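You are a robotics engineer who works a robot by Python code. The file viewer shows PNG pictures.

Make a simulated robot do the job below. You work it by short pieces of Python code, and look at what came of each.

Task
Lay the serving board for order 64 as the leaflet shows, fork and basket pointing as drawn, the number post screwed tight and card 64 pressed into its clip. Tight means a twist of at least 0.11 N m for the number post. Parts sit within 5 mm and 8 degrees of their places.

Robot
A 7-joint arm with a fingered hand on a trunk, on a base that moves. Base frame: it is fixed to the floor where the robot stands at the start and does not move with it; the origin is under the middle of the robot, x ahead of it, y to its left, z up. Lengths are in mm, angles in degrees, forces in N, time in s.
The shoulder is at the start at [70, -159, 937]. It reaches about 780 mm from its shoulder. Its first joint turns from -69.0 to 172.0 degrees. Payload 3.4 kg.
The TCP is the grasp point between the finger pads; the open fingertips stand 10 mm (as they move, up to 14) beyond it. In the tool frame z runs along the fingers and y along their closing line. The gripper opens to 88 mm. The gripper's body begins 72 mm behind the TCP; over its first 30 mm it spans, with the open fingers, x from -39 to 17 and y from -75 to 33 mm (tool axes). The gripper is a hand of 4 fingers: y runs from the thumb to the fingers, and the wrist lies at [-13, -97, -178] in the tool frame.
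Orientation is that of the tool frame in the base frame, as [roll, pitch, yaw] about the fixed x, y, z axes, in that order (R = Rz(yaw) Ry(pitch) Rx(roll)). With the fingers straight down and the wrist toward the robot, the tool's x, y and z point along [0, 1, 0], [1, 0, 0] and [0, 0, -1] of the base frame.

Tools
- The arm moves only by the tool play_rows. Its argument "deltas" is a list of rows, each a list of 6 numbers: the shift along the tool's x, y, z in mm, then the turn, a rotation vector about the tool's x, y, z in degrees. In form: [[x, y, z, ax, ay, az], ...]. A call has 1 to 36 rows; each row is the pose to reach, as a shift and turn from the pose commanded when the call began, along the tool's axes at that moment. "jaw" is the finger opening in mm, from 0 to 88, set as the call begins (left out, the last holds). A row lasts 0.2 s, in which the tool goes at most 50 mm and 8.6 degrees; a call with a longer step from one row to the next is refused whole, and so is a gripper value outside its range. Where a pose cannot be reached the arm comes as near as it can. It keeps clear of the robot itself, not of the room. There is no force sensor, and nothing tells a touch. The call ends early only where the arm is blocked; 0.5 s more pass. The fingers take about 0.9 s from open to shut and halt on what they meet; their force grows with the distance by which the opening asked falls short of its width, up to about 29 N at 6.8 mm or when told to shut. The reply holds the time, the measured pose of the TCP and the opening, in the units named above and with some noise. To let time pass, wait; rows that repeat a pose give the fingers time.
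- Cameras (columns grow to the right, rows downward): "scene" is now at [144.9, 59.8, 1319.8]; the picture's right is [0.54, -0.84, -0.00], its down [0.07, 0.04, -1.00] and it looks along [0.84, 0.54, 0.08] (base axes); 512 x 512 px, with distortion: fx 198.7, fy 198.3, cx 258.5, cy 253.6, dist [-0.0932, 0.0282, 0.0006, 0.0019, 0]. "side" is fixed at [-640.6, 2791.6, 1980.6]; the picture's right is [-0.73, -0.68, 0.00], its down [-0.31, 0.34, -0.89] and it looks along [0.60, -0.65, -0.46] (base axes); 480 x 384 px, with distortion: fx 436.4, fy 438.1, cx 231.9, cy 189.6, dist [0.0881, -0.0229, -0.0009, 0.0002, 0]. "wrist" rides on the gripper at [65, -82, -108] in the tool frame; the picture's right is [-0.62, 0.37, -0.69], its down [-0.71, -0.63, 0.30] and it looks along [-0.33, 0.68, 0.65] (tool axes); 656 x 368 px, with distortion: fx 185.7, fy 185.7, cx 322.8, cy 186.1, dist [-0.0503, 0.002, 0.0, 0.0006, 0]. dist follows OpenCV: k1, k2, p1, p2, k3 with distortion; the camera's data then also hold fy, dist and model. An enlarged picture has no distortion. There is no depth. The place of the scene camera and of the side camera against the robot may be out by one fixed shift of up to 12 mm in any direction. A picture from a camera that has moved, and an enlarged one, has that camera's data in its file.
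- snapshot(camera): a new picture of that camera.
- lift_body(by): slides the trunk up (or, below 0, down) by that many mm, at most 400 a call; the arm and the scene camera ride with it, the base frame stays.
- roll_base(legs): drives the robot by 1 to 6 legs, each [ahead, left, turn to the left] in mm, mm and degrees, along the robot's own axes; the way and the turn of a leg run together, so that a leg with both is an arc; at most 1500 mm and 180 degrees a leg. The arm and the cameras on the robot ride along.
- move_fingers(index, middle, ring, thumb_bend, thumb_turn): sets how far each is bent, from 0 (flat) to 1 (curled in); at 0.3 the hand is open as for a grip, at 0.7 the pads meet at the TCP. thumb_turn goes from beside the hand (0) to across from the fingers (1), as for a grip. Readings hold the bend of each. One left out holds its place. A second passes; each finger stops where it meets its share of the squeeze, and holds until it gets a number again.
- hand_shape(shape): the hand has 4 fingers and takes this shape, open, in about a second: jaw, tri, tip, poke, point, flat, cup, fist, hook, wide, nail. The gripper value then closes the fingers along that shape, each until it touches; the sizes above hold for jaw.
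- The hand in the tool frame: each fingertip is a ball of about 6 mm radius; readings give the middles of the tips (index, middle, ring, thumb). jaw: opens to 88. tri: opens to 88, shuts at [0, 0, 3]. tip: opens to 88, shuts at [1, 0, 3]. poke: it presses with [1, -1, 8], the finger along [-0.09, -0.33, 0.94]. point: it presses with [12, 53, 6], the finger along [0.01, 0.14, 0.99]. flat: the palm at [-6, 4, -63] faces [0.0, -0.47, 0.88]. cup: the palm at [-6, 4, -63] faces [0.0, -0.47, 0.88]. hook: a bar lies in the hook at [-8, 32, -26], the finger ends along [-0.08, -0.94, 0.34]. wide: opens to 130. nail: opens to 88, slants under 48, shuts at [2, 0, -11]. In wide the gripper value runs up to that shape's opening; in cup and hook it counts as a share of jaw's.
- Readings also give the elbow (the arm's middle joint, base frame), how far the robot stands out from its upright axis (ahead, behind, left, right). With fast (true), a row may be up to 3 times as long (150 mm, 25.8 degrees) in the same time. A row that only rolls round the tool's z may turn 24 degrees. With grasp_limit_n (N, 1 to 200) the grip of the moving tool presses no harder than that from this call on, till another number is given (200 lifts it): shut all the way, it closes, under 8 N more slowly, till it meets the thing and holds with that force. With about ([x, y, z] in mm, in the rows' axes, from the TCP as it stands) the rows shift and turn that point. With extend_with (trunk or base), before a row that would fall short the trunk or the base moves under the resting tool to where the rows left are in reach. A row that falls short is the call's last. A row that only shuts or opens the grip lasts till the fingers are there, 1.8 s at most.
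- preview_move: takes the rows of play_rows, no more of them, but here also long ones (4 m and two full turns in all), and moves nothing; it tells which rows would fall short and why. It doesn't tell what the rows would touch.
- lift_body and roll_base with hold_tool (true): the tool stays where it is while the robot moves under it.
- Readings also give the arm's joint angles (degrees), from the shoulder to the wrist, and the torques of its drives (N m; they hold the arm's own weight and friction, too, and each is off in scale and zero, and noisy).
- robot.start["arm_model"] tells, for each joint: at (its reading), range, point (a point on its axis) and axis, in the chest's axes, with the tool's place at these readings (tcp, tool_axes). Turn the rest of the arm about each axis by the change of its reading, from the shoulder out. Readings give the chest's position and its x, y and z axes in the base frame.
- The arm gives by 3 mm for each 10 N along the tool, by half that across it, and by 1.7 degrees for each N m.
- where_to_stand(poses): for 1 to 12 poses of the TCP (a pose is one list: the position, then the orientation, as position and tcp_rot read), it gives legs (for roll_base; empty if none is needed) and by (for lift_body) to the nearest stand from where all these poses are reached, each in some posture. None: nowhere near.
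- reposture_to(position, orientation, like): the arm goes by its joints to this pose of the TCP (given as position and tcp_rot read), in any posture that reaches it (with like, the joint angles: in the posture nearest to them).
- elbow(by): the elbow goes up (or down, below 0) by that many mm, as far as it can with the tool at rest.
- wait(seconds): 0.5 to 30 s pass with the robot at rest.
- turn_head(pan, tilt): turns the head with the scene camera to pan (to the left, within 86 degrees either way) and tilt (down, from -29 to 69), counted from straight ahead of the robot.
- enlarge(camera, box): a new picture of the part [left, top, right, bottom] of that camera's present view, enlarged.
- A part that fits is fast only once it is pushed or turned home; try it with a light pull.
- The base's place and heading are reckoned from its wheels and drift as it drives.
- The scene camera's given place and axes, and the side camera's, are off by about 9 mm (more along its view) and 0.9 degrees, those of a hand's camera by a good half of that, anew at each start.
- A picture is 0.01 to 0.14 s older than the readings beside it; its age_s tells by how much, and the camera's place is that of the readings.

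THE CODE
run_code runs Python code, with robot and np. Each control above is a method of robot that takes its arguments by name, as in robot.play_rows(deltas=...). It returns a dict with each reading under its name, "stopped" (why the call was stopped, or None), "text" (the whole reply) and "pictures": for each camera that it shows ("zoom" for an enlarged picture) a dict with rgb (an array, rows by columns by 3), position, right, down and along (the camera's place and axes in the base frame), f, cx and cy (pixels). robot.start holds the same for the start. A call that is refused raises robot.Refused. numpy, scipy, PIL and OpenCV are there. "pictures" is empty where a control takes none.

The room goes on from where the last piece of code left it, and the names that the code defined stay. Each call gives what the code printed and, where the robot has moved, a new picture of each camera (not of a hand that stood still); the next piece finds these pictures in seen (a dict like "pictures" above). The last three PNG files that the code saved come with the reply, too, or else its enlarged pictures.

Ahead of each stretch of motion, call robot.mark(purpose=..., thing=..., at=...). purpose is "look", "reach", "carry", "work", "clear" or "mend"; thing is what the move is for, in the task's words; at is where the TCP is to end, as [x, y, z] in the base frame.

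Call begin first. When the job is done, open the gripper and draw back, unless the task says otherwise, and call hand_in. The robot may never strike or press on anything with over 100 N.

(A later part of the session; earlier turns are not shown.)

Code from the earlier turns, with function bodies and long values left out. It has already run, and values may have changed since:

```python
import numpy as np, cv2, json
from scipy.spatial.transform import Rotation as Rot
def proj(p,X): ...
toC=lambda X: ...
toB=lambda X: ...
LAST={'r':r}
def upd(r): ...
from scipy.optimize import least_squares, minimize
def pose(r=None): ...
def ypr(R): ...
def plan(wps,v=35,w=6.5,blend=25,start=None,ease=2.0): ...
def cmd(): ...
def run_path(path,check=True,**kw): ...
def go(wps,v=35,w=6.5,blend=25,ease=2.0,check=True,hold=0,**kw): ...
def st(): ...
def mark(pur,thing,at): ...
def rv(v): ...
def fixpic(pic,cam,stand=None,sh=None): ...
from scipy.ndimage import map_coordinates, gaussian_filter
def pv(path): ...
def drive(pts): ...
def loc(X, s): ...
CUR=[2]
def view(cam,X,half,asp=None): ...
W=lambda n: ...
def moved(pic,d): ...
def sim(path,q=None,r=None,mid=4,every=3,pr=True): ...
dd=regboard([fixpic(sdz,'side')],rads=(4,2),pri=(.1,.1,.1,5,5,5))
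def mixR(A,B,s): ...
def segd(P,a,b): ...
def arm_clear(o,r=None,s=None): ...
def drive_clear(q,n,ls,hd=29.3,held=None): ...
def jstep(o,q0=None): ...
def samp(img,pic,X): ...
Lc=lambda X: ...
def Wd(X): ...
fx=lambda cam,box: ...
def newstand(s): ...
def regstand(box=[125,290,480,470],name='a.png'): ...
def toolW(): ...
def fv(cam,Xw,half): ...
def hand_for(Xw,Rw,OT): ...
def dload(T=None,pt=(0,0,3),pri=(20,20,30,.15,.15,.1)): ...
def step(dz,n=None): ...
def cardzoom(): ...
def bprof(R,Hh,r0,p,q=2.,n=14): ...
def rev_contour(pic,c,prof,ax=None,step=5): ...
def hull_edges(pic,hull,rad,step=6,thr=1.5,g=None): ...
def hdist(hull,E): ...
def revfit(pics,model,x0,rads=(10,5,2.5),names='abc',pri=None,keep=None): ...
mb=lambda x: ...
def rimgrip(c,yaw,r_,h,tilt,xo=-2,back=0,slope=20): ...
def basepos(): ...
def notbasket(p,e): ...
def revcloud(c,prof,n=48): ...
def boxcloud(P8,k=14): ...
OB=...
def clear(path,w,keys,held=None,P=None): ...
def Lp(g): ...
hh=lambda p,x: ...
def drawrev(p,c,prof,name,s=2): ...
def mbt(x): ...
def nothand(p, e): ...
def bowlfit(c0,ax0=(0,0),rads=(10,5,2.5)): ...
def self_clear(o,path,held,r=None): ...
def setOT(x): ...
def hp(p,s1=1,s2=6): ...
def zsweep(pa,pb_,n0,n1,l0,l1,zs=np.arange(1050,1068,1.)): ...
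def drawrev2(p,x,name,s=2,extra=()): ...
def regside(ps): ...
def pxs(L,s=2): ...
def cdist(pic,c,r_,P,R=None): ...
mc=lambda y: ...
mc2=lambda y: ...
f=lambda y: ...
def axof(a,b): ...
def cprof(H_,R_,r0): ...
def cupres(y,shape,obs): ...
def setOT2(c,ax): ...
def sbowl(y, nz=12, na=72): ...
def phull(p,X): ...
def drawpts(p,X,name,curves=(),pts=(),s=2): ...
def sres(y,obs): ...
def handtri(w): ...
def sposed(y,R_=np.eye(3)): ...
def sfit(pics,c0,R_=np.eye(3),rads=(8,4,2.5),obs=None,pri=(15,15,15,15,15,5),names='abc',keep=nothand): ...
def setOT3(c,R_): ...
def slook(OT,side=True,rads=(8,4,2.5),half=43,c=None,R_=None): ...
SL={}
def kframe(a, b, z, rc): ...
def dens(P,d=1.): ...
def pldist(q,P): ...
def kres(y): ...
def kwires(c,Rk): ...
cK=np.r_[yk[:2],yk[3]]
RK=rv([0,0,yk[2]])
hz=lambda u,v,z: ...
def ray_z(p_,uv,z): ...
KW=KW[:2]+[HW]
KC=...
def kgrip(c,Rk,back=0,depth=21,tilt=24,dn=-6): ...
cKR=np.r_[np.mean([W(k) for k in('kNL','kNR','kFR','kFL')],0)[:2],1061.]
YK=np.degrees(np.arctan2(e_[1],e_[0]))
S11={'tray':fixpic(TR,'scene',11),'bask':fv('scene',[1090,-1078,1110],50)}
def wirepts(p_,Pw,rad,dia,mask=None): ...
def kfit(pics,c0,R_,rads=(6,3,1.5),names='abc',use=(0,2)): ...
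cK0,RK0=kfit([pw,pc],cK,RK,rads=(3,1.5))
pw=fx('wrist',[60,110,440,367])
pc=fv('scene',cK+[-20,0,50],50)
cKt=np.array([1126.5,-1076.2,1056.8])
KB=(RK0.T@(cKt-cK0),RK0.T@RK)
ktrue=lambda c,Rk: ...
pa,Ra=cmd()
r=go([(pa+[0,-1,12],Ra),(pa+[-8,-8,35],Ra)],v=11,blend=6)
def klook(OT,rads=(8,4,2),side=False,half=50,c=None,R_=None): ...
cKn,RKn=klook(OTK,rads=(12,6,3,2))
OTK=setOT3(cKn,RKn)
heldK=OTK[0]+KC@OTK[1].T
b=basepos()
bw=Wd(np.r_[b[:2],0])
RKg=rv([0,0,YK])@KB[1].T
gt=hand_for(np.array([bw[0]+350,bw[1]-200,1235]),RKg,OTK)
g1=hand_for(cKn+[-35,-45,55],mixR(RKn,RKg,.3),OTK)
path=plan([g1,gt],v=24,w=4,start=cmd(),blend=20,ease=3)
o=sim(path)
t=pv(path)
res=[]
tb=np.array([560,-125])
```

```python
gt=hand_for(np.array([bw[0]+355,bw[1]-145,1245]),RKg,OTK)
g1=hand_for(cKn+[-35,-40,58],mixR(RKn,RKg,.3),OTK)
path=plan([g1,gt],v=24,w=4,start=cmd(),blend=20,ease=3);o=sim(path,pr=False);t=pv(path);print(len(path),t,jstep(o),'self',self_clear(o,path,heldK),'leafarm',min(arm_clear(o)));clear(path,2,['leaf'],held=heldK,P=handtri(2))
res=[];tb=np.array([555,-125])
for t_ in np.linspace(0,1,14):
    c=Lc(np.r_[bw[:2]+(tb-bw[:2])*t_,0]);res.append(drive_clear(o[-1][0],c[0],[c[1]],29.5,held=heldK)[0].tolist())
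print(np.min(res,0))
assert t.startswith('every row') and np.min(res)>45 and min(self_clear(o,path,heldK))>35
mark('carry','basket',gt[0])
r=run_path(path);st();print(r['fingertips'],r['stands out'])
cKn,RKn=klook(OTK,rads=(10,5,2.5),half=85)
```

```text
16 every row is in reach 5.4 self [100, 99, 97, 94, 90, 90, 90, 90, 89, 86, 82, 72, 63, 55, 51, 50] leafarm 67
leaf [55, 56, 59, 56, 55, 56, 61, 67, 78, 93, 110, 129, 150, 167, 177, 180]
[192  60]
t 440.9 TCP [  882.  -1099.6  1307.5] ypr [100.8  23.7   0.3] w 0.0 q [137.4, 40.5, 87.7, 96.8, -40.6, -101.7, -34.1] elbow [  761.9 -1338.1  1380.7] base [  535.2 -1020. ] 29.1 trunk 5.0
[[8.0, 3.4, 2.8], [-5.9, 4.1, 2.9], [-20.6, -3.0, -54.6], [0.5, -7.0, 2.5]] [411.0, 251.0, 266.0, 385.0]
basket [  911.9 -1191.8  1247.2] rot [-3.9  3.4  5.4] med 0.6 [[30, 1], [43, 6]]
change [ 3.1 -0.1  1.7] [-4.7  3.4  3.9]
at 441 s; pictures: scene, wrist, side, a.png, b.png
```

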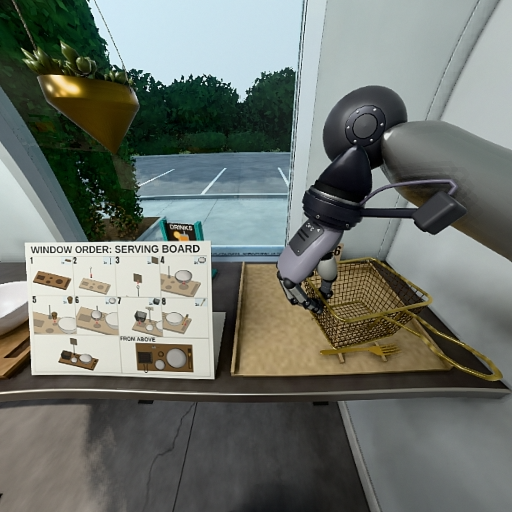

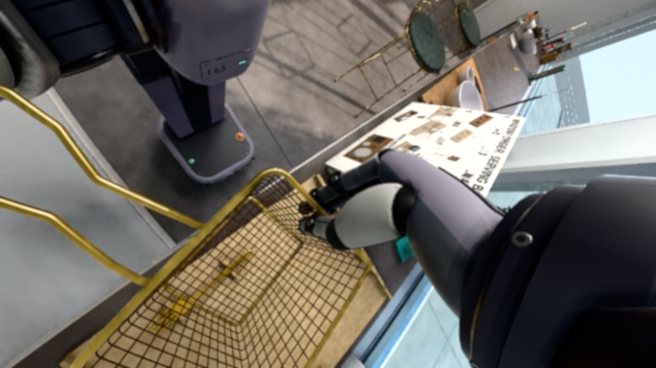

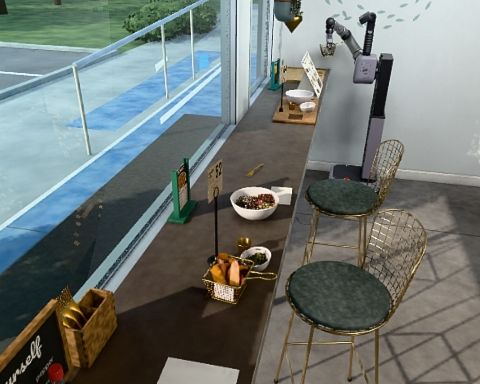

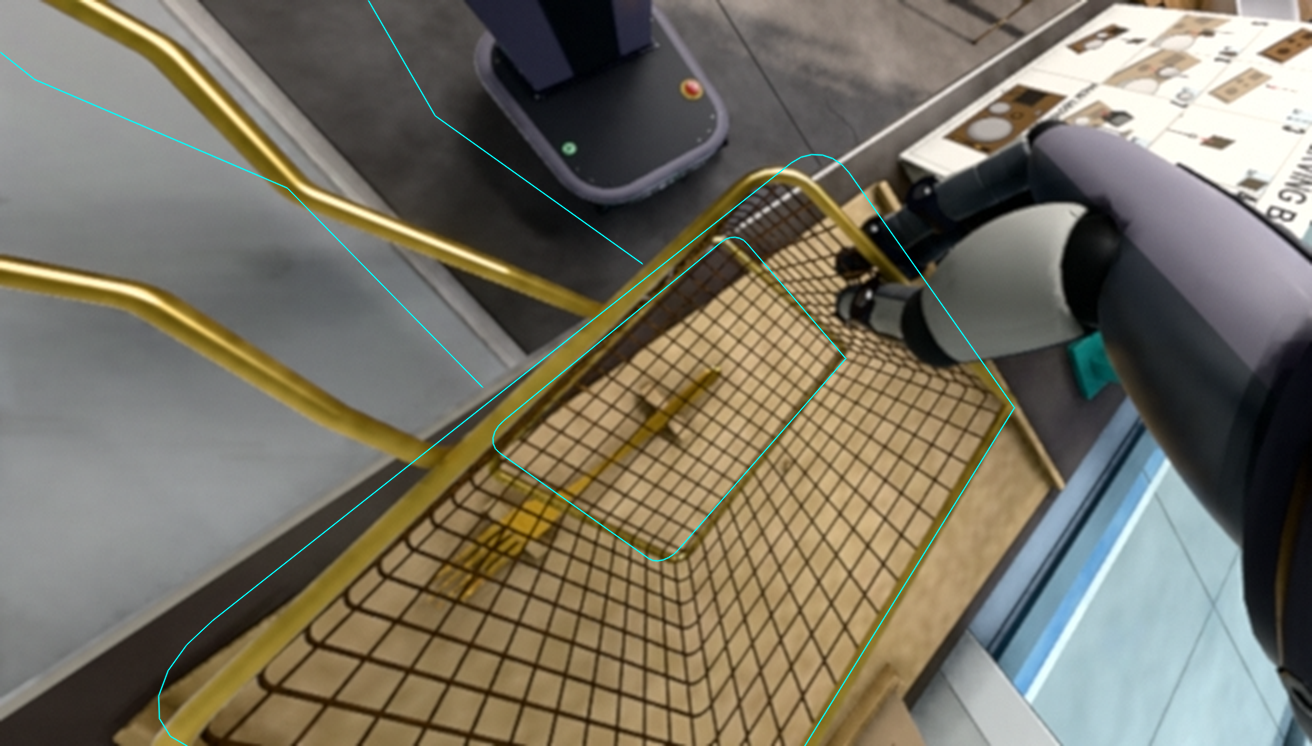

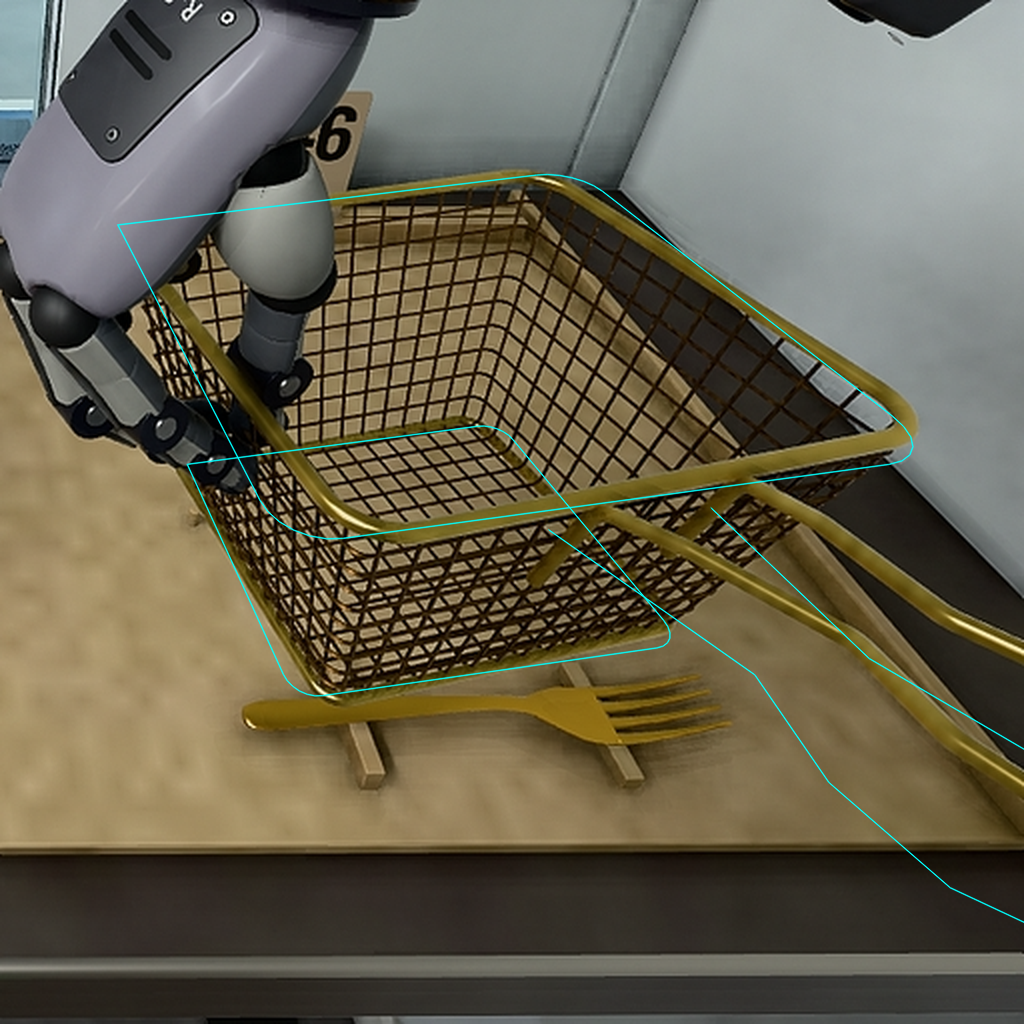

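```python
def kscan(OT,pics):
    pT,RT=toolW();c=pT+RT@OT[0];R_=RT@OT[1];best=[]
    G=[]
    for p_ in pics:
        g=gaussian_filter(p_['rgb'].astype(float),(1,1,0));gold=(g[...,1]-g[...,2]-1.2*(g[...,0]-g[...,1]))/(g[...,1]+25);G.append(gaussian_filter(gold,2.5)-gaussian_filter(gold,12))
    P=np.vstack([dens(KW[0],4),dens(KW[2],3)])
    for a in np.arange(-20,21,1.5):
        for bb in np.arange(-6,6.1,1.5):
            for cc_ in (-3,-1.5,0,1.5,3):
                Rr=rv([cc_,bb,a]);c2=pT+Rr@(c-pT);R2=Rr@R_;Xw=P@R2.T+c2
                best.append((sum(np.nansum(samp(g,p_,Xw)) for g,p_ in zip(G,pics)),a,bb,cc_))
    s,a,bb,cc_=max(best);Rr=rv([cc_,bb,a]);print('scan',a,bb,cc_);return pT+Rr@(c-pT),Rr@R_
def klook2(OT,half=50,side=False):
    pT,RT=toolW();c=pT+RT@OT[0]
    pics=[fx('wrist',[40,110,420,367]),fv('scene',c+[-20,0,50],half)];SL['p']=pics
    c2,R2=kscan(OT,pics);cn,Rn=kfit(pics,c2,R2,rads=(4,2.5,1.5))
    if side: drawpts(moved(fixpic(view('side',Lc(c+[-20,0,40]),28),'side'),dd),None,'c.png',curves=kwires(cn,Rn),pts=[dens(np.array([W(k) for k in('kNL','kNR','kFR','kFL','kNL')]),3)])
    return cn,Rn
old=SL['p'][0]['rgb'].astype(float);now=fx('wrist',[60,110,440,367])['rgb'].astype(float);print('picture change',np.abs(gaussian_filter(old-now,(1,1,0))).mean())
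cKn,RKn=klook2(OTK,half=95)
```

```text
picture change 0.590737054211743
scan 8.5 6.0 -1.5
basket [  912.6 -1192.5  1246.2] rot [-0.1  5.  12.2] med 0.29 [[54, 24], [79, 25]]
at 441 s; pictures: a.png, b.png
```

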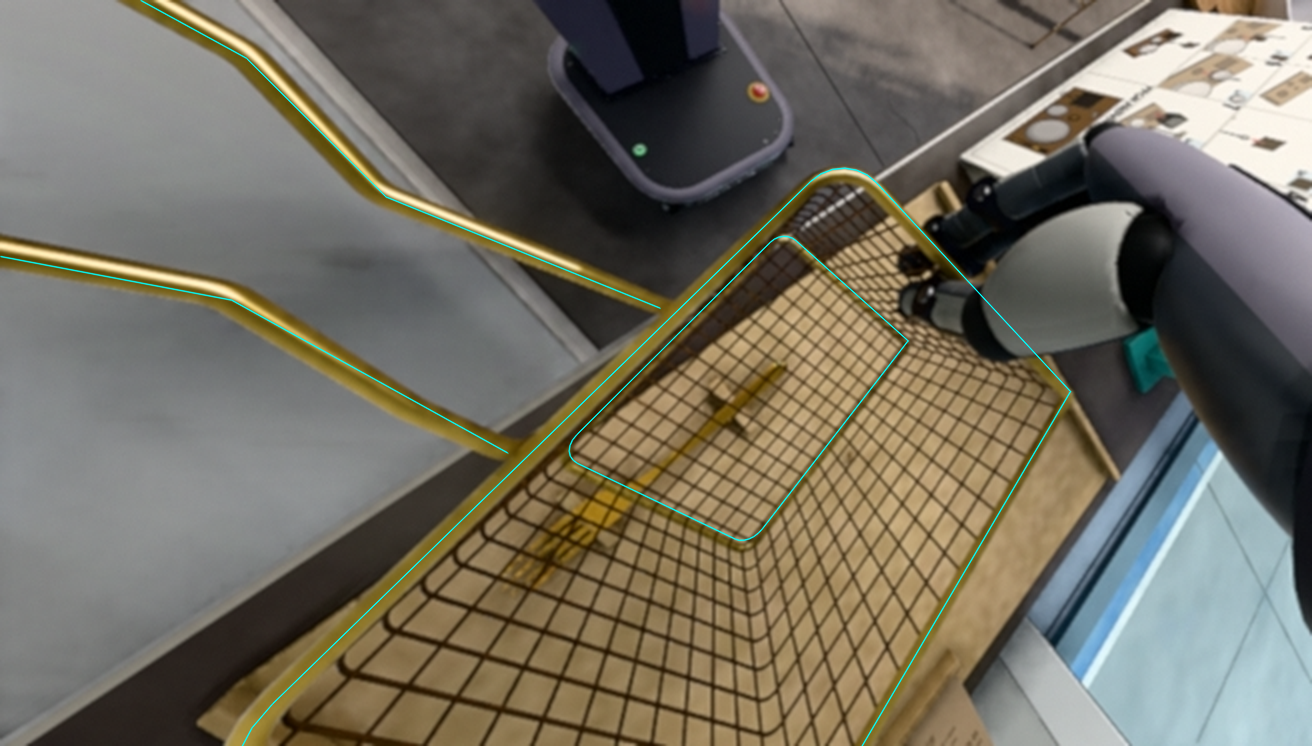

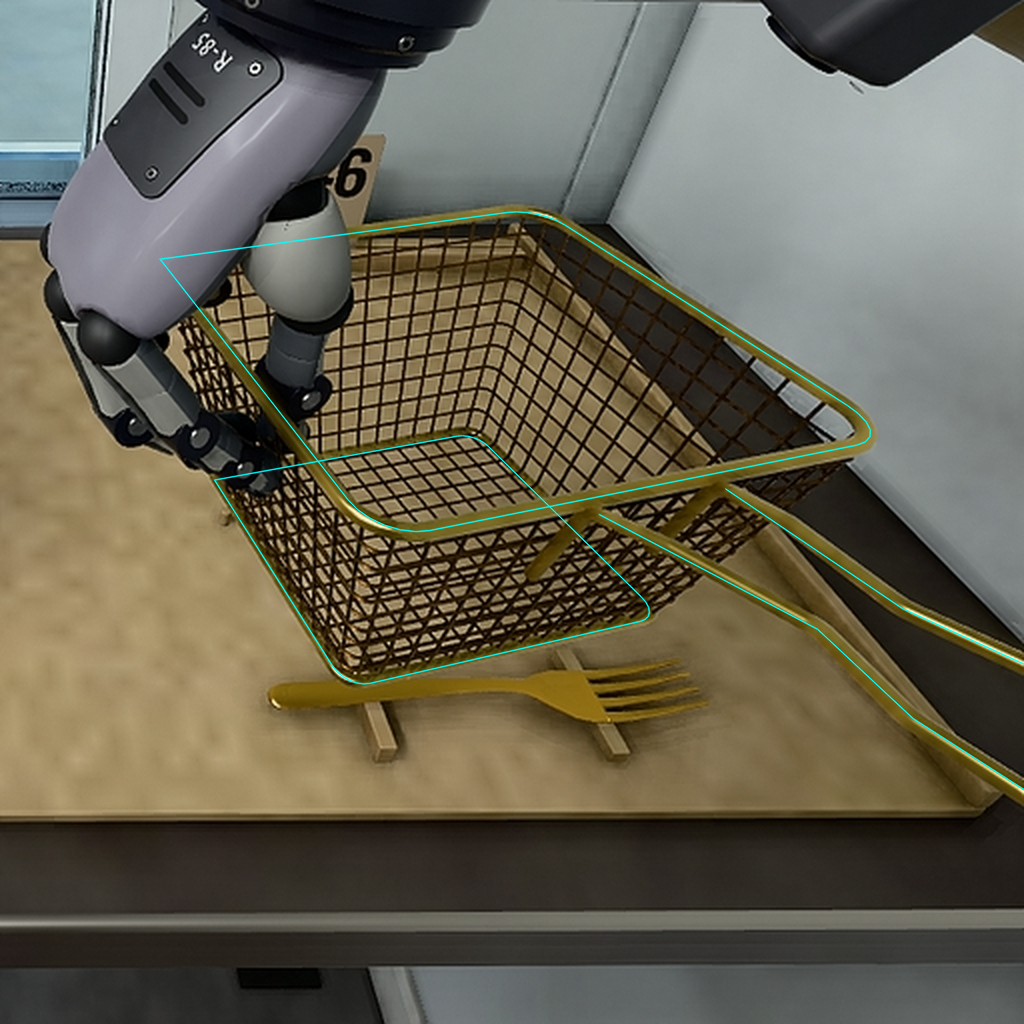

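```python
OTK=setOT3(cKn,RKn);heldK=OTK[0]+KC@OTK[1].T;tb=np.array([535,-125]);res=[];qn_=LAST['r']['joint angles']
for t_ in np.linspace(0,1,20):
    c=Lc(np.r_[bw[:2]+(tb-bw[:2])*t_,0]);res.append(drive_clear(qn_,c[0],[c[1]],29.1,held=heldK)[0].tolist())
print(np.min(res,0),self_clear(sim([pose()],pr=False),[pose()],heldK))
assert np.min(res)>42
S11['fork']=SL['p'][1]
tl=Lc(np.r_[tb,0]);mark('carry','basket',pose()[0]+np.r_[tl[:2]-basepos()[:2],0])
r=drive([(tl[0],tl[1],29.3)]);print(r['stopped'],r['fingertips']);newstand(12);regstand([165,240,405,410],'c.png')
cKn,RKn=klook2(OTK,half=95)
```

```text
[195  57] [42]
t 445.9 TCP [ 862.8 -171.4 1307.3] ypr [101.1  23.7   0.2] w 0.0 q [137.4, 40.3, 87.6, 96.6, -40.7, -101.7, -34.2] elbow [ 746.1 -410.5 1381.3] base [515.9 -91.1] 28.6 trunk 6.0
[412.0, 250.0, 263.0, 385.0]
None [[7.0, 4.1, 3.8], [-9.8, 3.1, 2.8], [-20.6, -3.0, -54.6], [0.5, -7.0, 2.5]]
board moved [2.49, 4.97, -0.08, 0.01] med 0.25 244
board moved [0.01, 0.0, -0.0, 0.01] med 0.25 245
SC [32.84, -18.84, -0.08] STUD [1120.2  -78.6 1080. ]
scan -5.0 -4.5 1.5
basket [ 893.3 -267.8 1244.7] rot [0.4 0.9 6.3] med 0.37 [[52, 24], [82, 26]]
at 446 s; pictures: scene, wrist, side, c.png, a.png, b.png
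```

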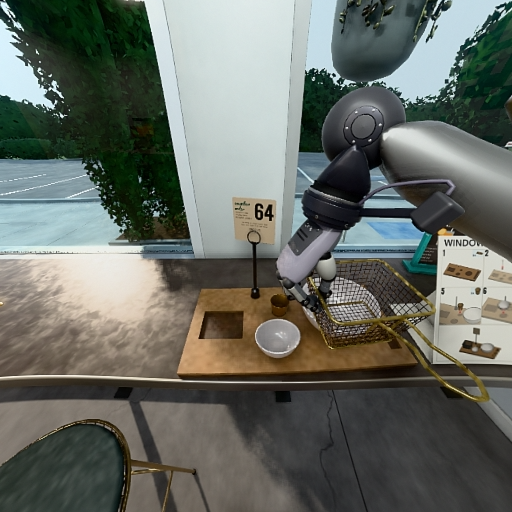

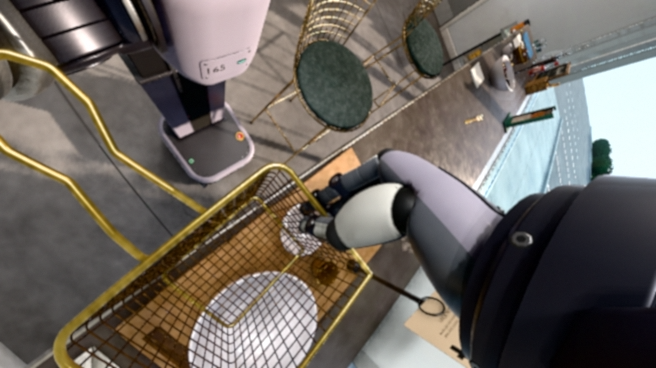

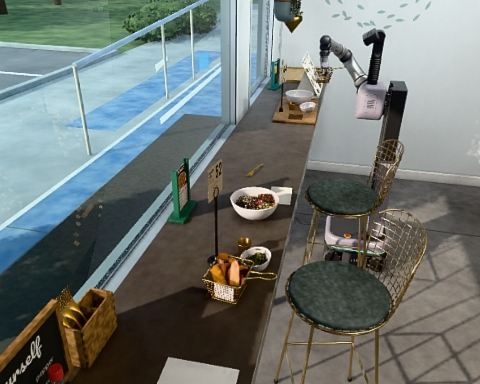

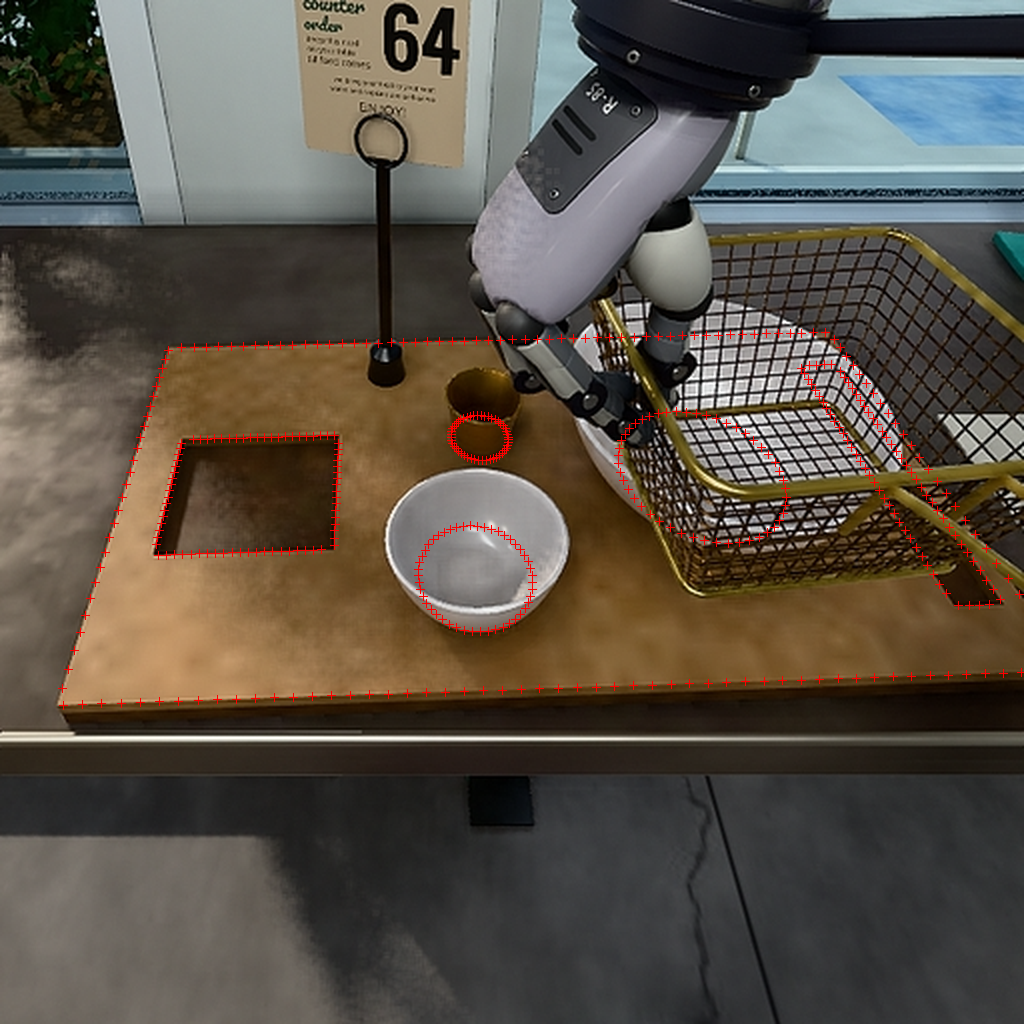

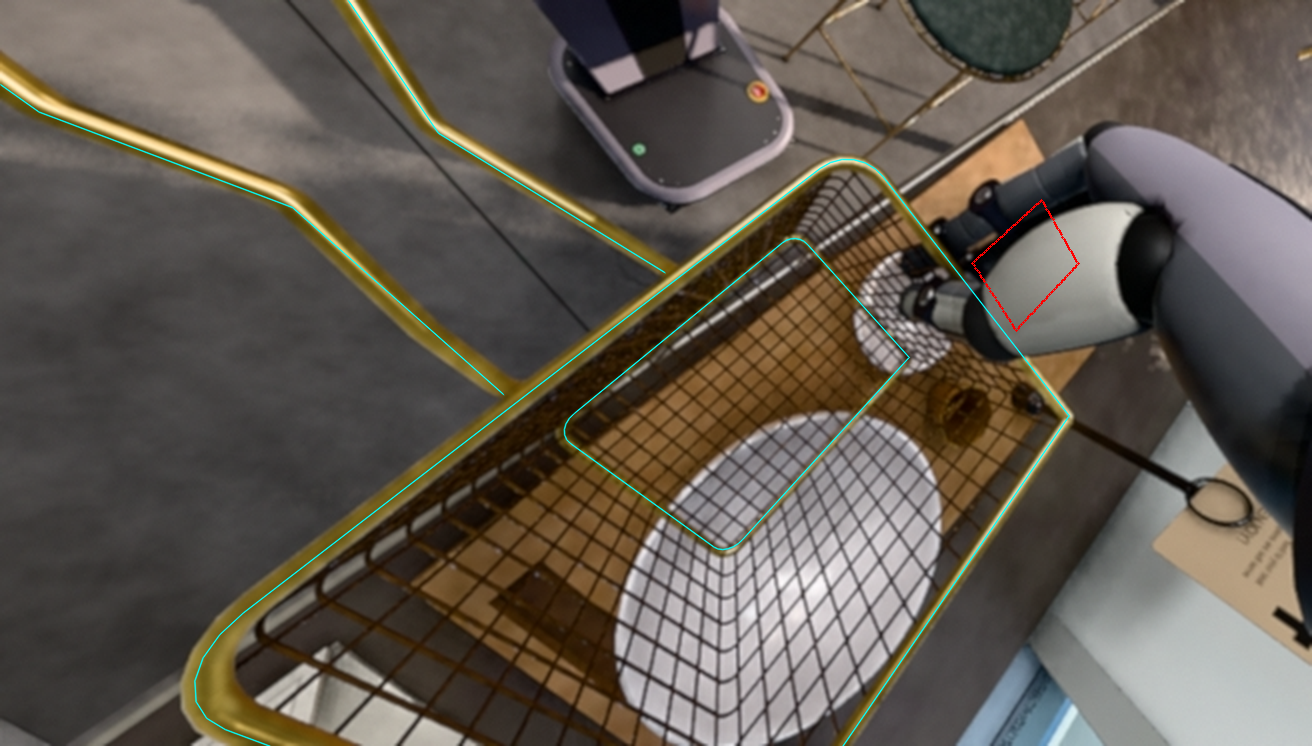

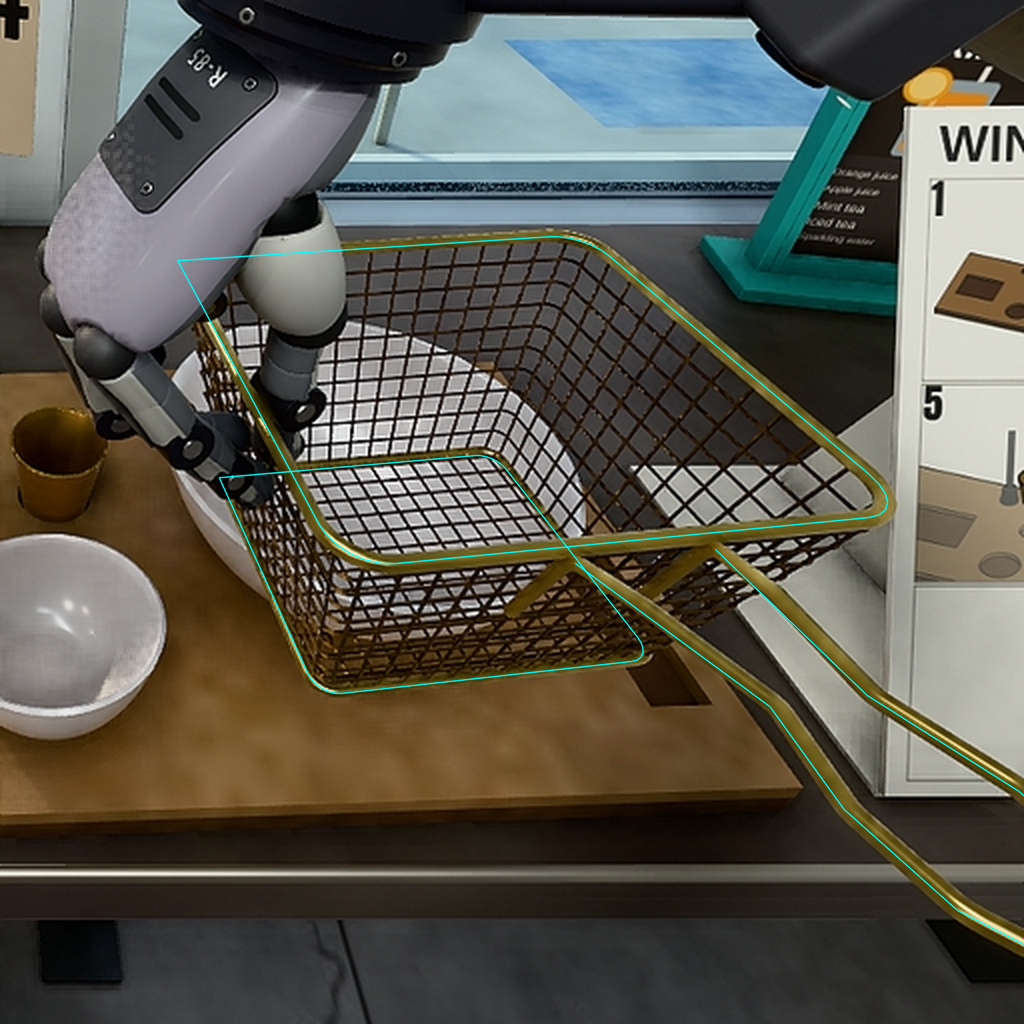

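```python
OTK=setOT3(cKn,RKn);heldK=OTK[0]+KC@OTK[1].T
def kgoal(c,yaw,OT):
    Rf=rv([0,0,yaw])@KB[1].T;return hand_for(np.array(c)-Rf@KB[0],Rf,OT)
g1=kgoal(cKR+[-70,-8,115],YK,OTK);g2=kgoal(cKR+[-8,2,52],YK,OTK);g3=kgoal(cKR+[0,0,24],YK,OTK)
path=plan([g1,g2,g3],v=24,w=4,start=cmd(),blend=22,ease=5);o=sim(path);t=pv(path);print(len(path),t,jstep(o),'self',min(self_clear(o,path,heldK)),ypr(g3[1]));clear(path,2,['small','cup','big','card'],held=heldK,P=handtri(2))
cc=loc(toB(OB['card']),CUR[0]);cl=[round(min(segd(cc,el,wr)-55,segd(cc,wr,wr+1e-3)-50)) for q,e,el,wr in o];print(cl)
assert t.startswith('every row') and min(cl)>50
mark('carry','basket',g3[0]-[0,0,24])
r=run_path(path,jaw=0,grasp_limit_n=200);st();print(r['fingertips'])
cKn,RKn=klook2(OTK,half=60,side=True);ct,Rt=ktrue(cKn,RKn);print(ct-cKR,np.degrees(Rot.from_matrix(Rt).as_rotvec()))
```

```text
0 [ 138.   40.   87.   96.  -40. -101.  -35.] 0.0 el [ 743. -411. 1383.] wr [ 880. -184. 1508.]
3 [138.  34.  85.  94. -40. -97. -34.] 0.0 el [ 753. -388. 1392.] wr [ 889. -151. 1499.]
6 [136.  23.  83.  88. -41. -91. -32.] 0.0 el [ 775. -339. 1401.] wr [ 907.  -89. 1481.]
9 [133.  11.  81.  78. -42. -87. -31.] 0.0 el [ 792. -279. 1400.] wr [ 925.  -25. 1463.]
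12 [130.  -3.  80.  63. -43. -86. -32.] 0.0 el [ 802. -212. 1385.] wr [ 944.   39. 1444.]
15 [123. -10.  76.  51. -46. -85. -38.] 0.0 el [ 817. -179. 1351.] wr [ 988.   56. 1400.]
18 [117. -13.  74.  46. -48. -83. -42.] 0.0 el [ 827. -167. 1325.] wr [1013.   58. 1360.]
20 [116. -12.  73.  46. -48. -82. -42.] 0.0 el [ 830. -168. 1321.] wr [1016.   57. 1351.]
21 every row is in reach 5.6 self 46 [96.  23.5 -1.1]
small [134, 132, 129, 124, 119, 114, 107, 100, 94, 89, 85, 82, 82, 75, 63, 53, 49, 47, 44, 42, 42]
cup [183, 180, 174, 167, 157, 147, 137, 128, 120, 114, 112, 113, 117, 112, 99, 89, 83, 79, 75, 73, 72]
big [104, 102, 99, 95, 91, 87, 86, 89, 95, 104, 117, 132, 147, 153, 150, 147, 145, 142, 139, 137, 136]
card [180, 177, 172, 166, 159, 151, 143, 135, 128, 122, 119, 118, 118, 111, 96, 81, 69, 62, 58, 56, 55]
[211, 207, 201, 194, 185, 178, 173, 170, 167, 165, 162, 160, 158, 147, 131, 115, 102, 96, 92, 90, 90]
t 451.3 TCP [1005.3   75.7 1148.7] ypr [95.8 23.5 -1.2] w 0.0 q [115.8, -11.2, 73.9, 47.2, -49.5, -81.7, -40.9] elbow [ 832.5 -170.9 1321.8] base [515.9 -91.1] 28.6 trunk 6.0
[[8.5, 1.7, 3.0], [-7.0, 2.5, 2.5], [-20.6, -3.0, -54.6], [0.5, -7.0, 2.5]]
scan 7.0 4.5 -3
basket [1035.6  -26.4 1088.9] rot [-3.2  4.2  7.7] med 0.43 [[51, 14], [89, 38]]
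[ 3.7 -3.5 26.7] [-3.9  4.4  7.8]
at 451 s; pictures: scene, wrist, side, a.png, b.png, c.png
```

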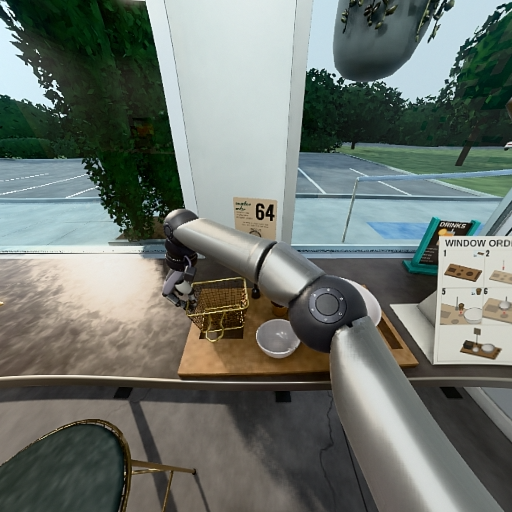

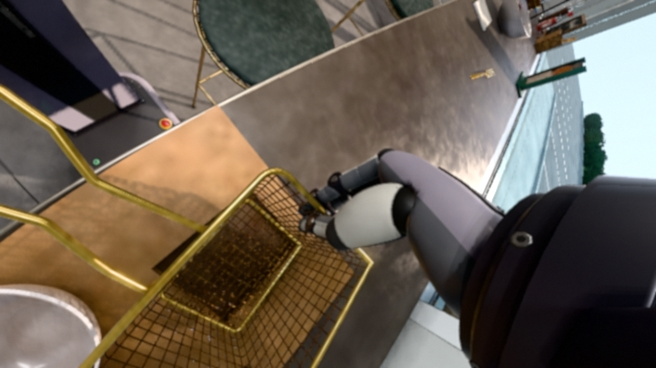

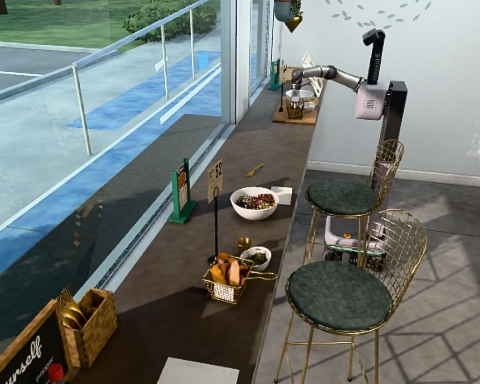

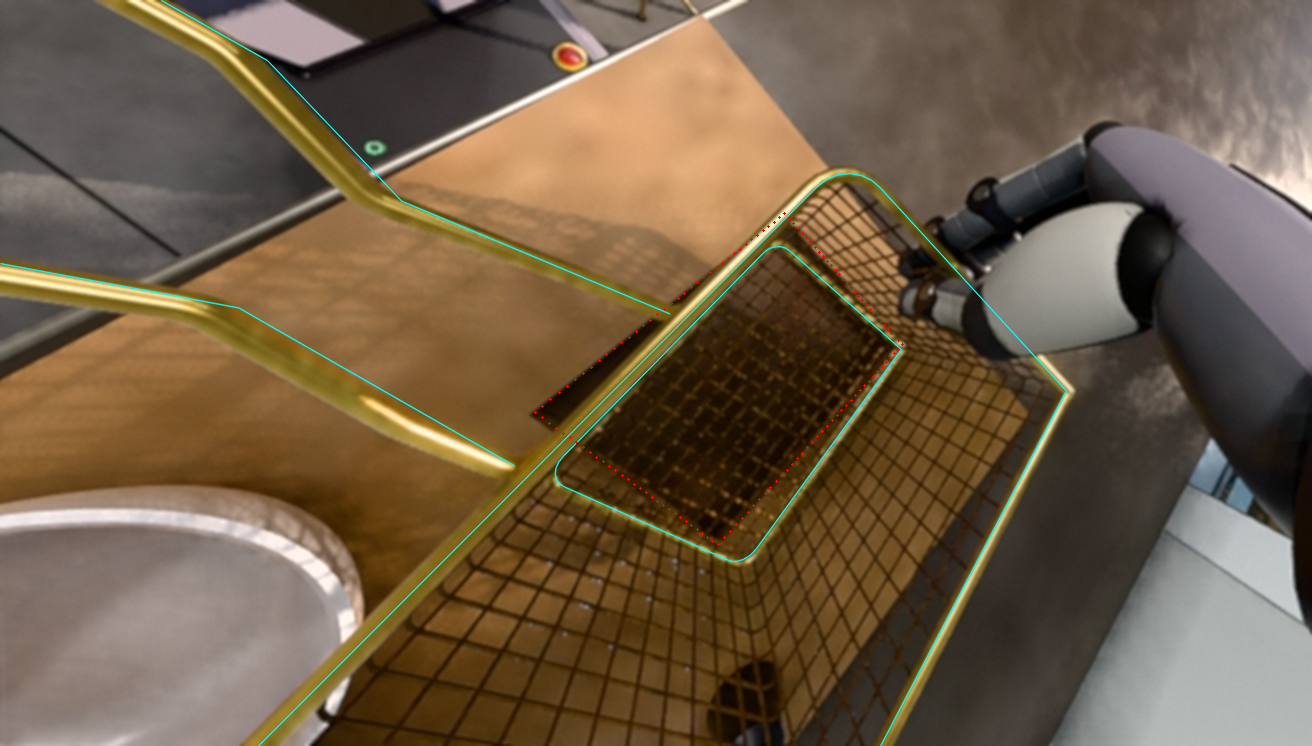

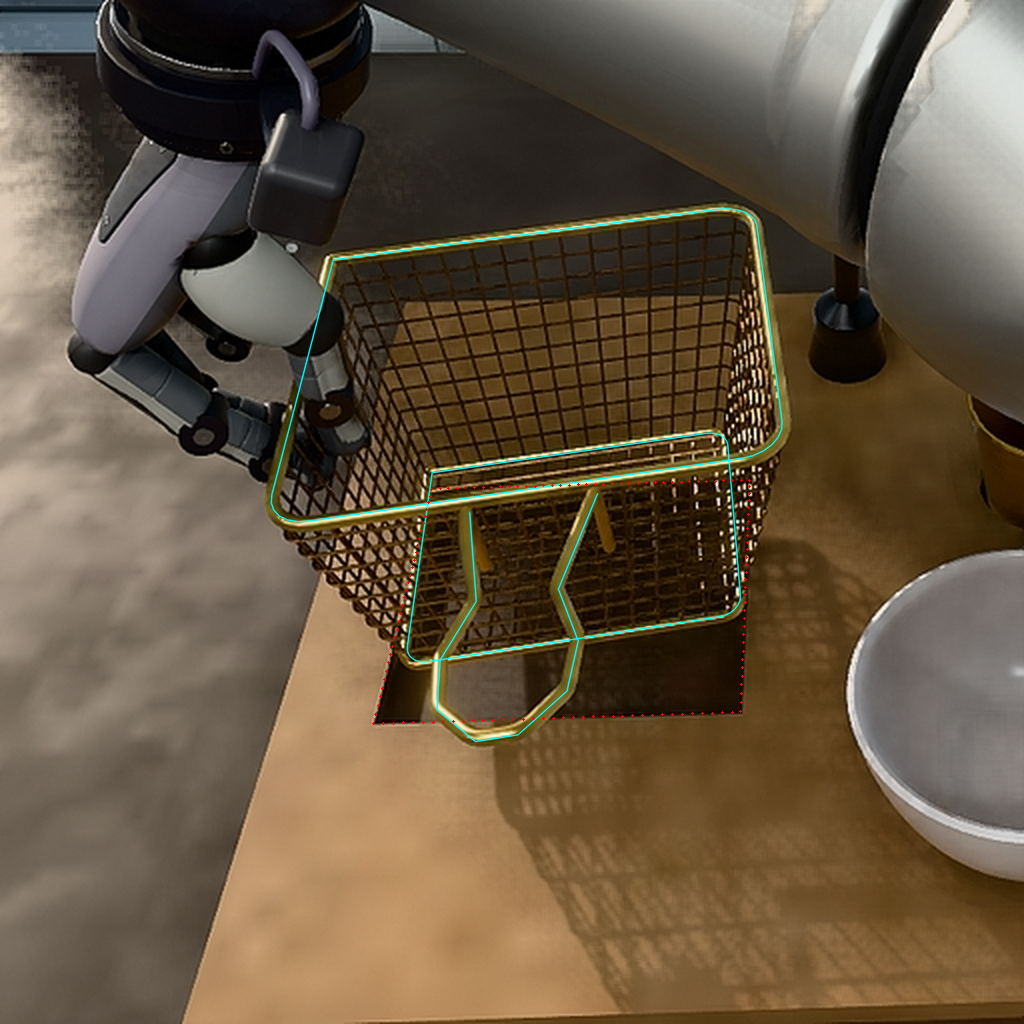

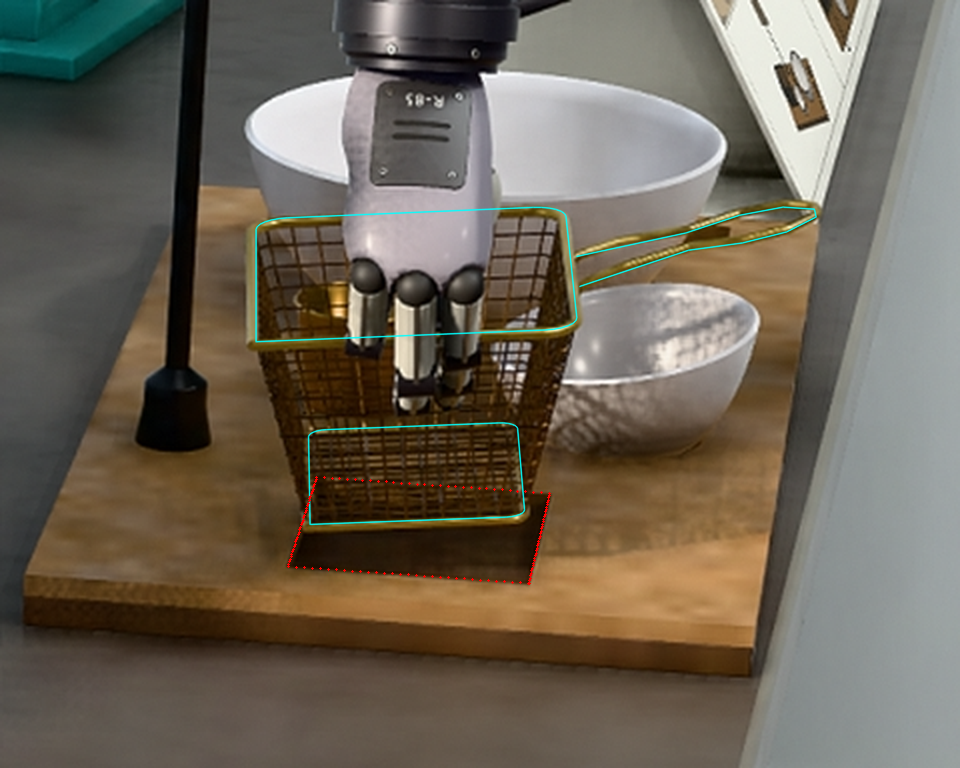

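```python
def klook3(OT,half=60,scan=True,c=None,R_=None):
    pT,RT=toolW()
    if c is None: c=pT+RT@OT[0];R_=RT@OT[1]
    pics=[fx('wrist',[40,110,420,367]),fv('scene',c+[-20,0,50],half),moved(fixpic(view('side',Lc(c+[-20,0,40]),28),'side'),dd)];SL['p']=pics
    if scan: c,R_=kscan(OT,pics[:2])
    return kfit(pics,c,R_,rads=(4,3,2,1.5),use=(0,1,2))
cKn,RKn=klook3(None,scan=False,c=cKn,R_=RKn)
print(cKn-cKR)
KB=(np.array([0,0,-1.]),np.eye(3))
OTK=setOT3(cKn,RKn);err=pose()[0]-cmd()[0];dR=pose()[1]@cmd()[1].T
g3=kgoal(cKR+[0,0,20],YK,OTK);g4=kgoal(cKR+[0,0,13],YK,OTK);print(g4[0]-pose()[0],ypr(g4[1]),err)
assert np.linalg.norm(g4[0]-pose()[0])<30
r=go([(g3[0]-err,dR.T@g3[1]),(g4[0]-err,dR.T@g4[1])],v=5,w=1.6,blend=4,ease=3);print(r['fingertips'])
cKn,RKn=klook3(OTK);ct,Rt=ktrue(cKn,RKn);print(ct-cKR,np.degrees(Rot.from_matrix(Rt).as_rotvec()))
```

```text
basket [1036.3  -26.7 1088.7] rot [-3.6  4.2  7.8] med 0.49 [[47, 43, 10], [89, 47, 37], [64, 35, 22]]
[ 4.6 -2.6 27.7]
[ -1.8  -0.2 -10.1] [88.  20.  -5.8] [ 0.4  1.9 -0.4]
t 453.7 TCP [1002.9   74.8 1138.9] ypr [88.1 20.1 -5.4] w 0.0 q [116.9, -4.7, 74.4, 60.7, -54.5, -71.7, -29.9] elbow [ 835.  -198.5 1332.9] base [515.9 -91.1] 28.6 trunk 6.0
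[[8.5, 1.7, 3.0], [-7.0, 2.5, 2.5], [-20.6, -3.0, -54.6], [0.5, -7.0, 2.5]]
scan -0.5 -1.5 -1.5
basket [1029.7  -23.8 1076.1] rot [ 0.4 -0.2  0.8] med 0.49 [[51, 50, 14], [84, 37, 37], [34, 37, 32]]
[-2.   0.3 14.1] [ 0.4 -0.2  0.8]
at 454 s; pictures: scene, wrist, side, a.png, b.png, c.png
```

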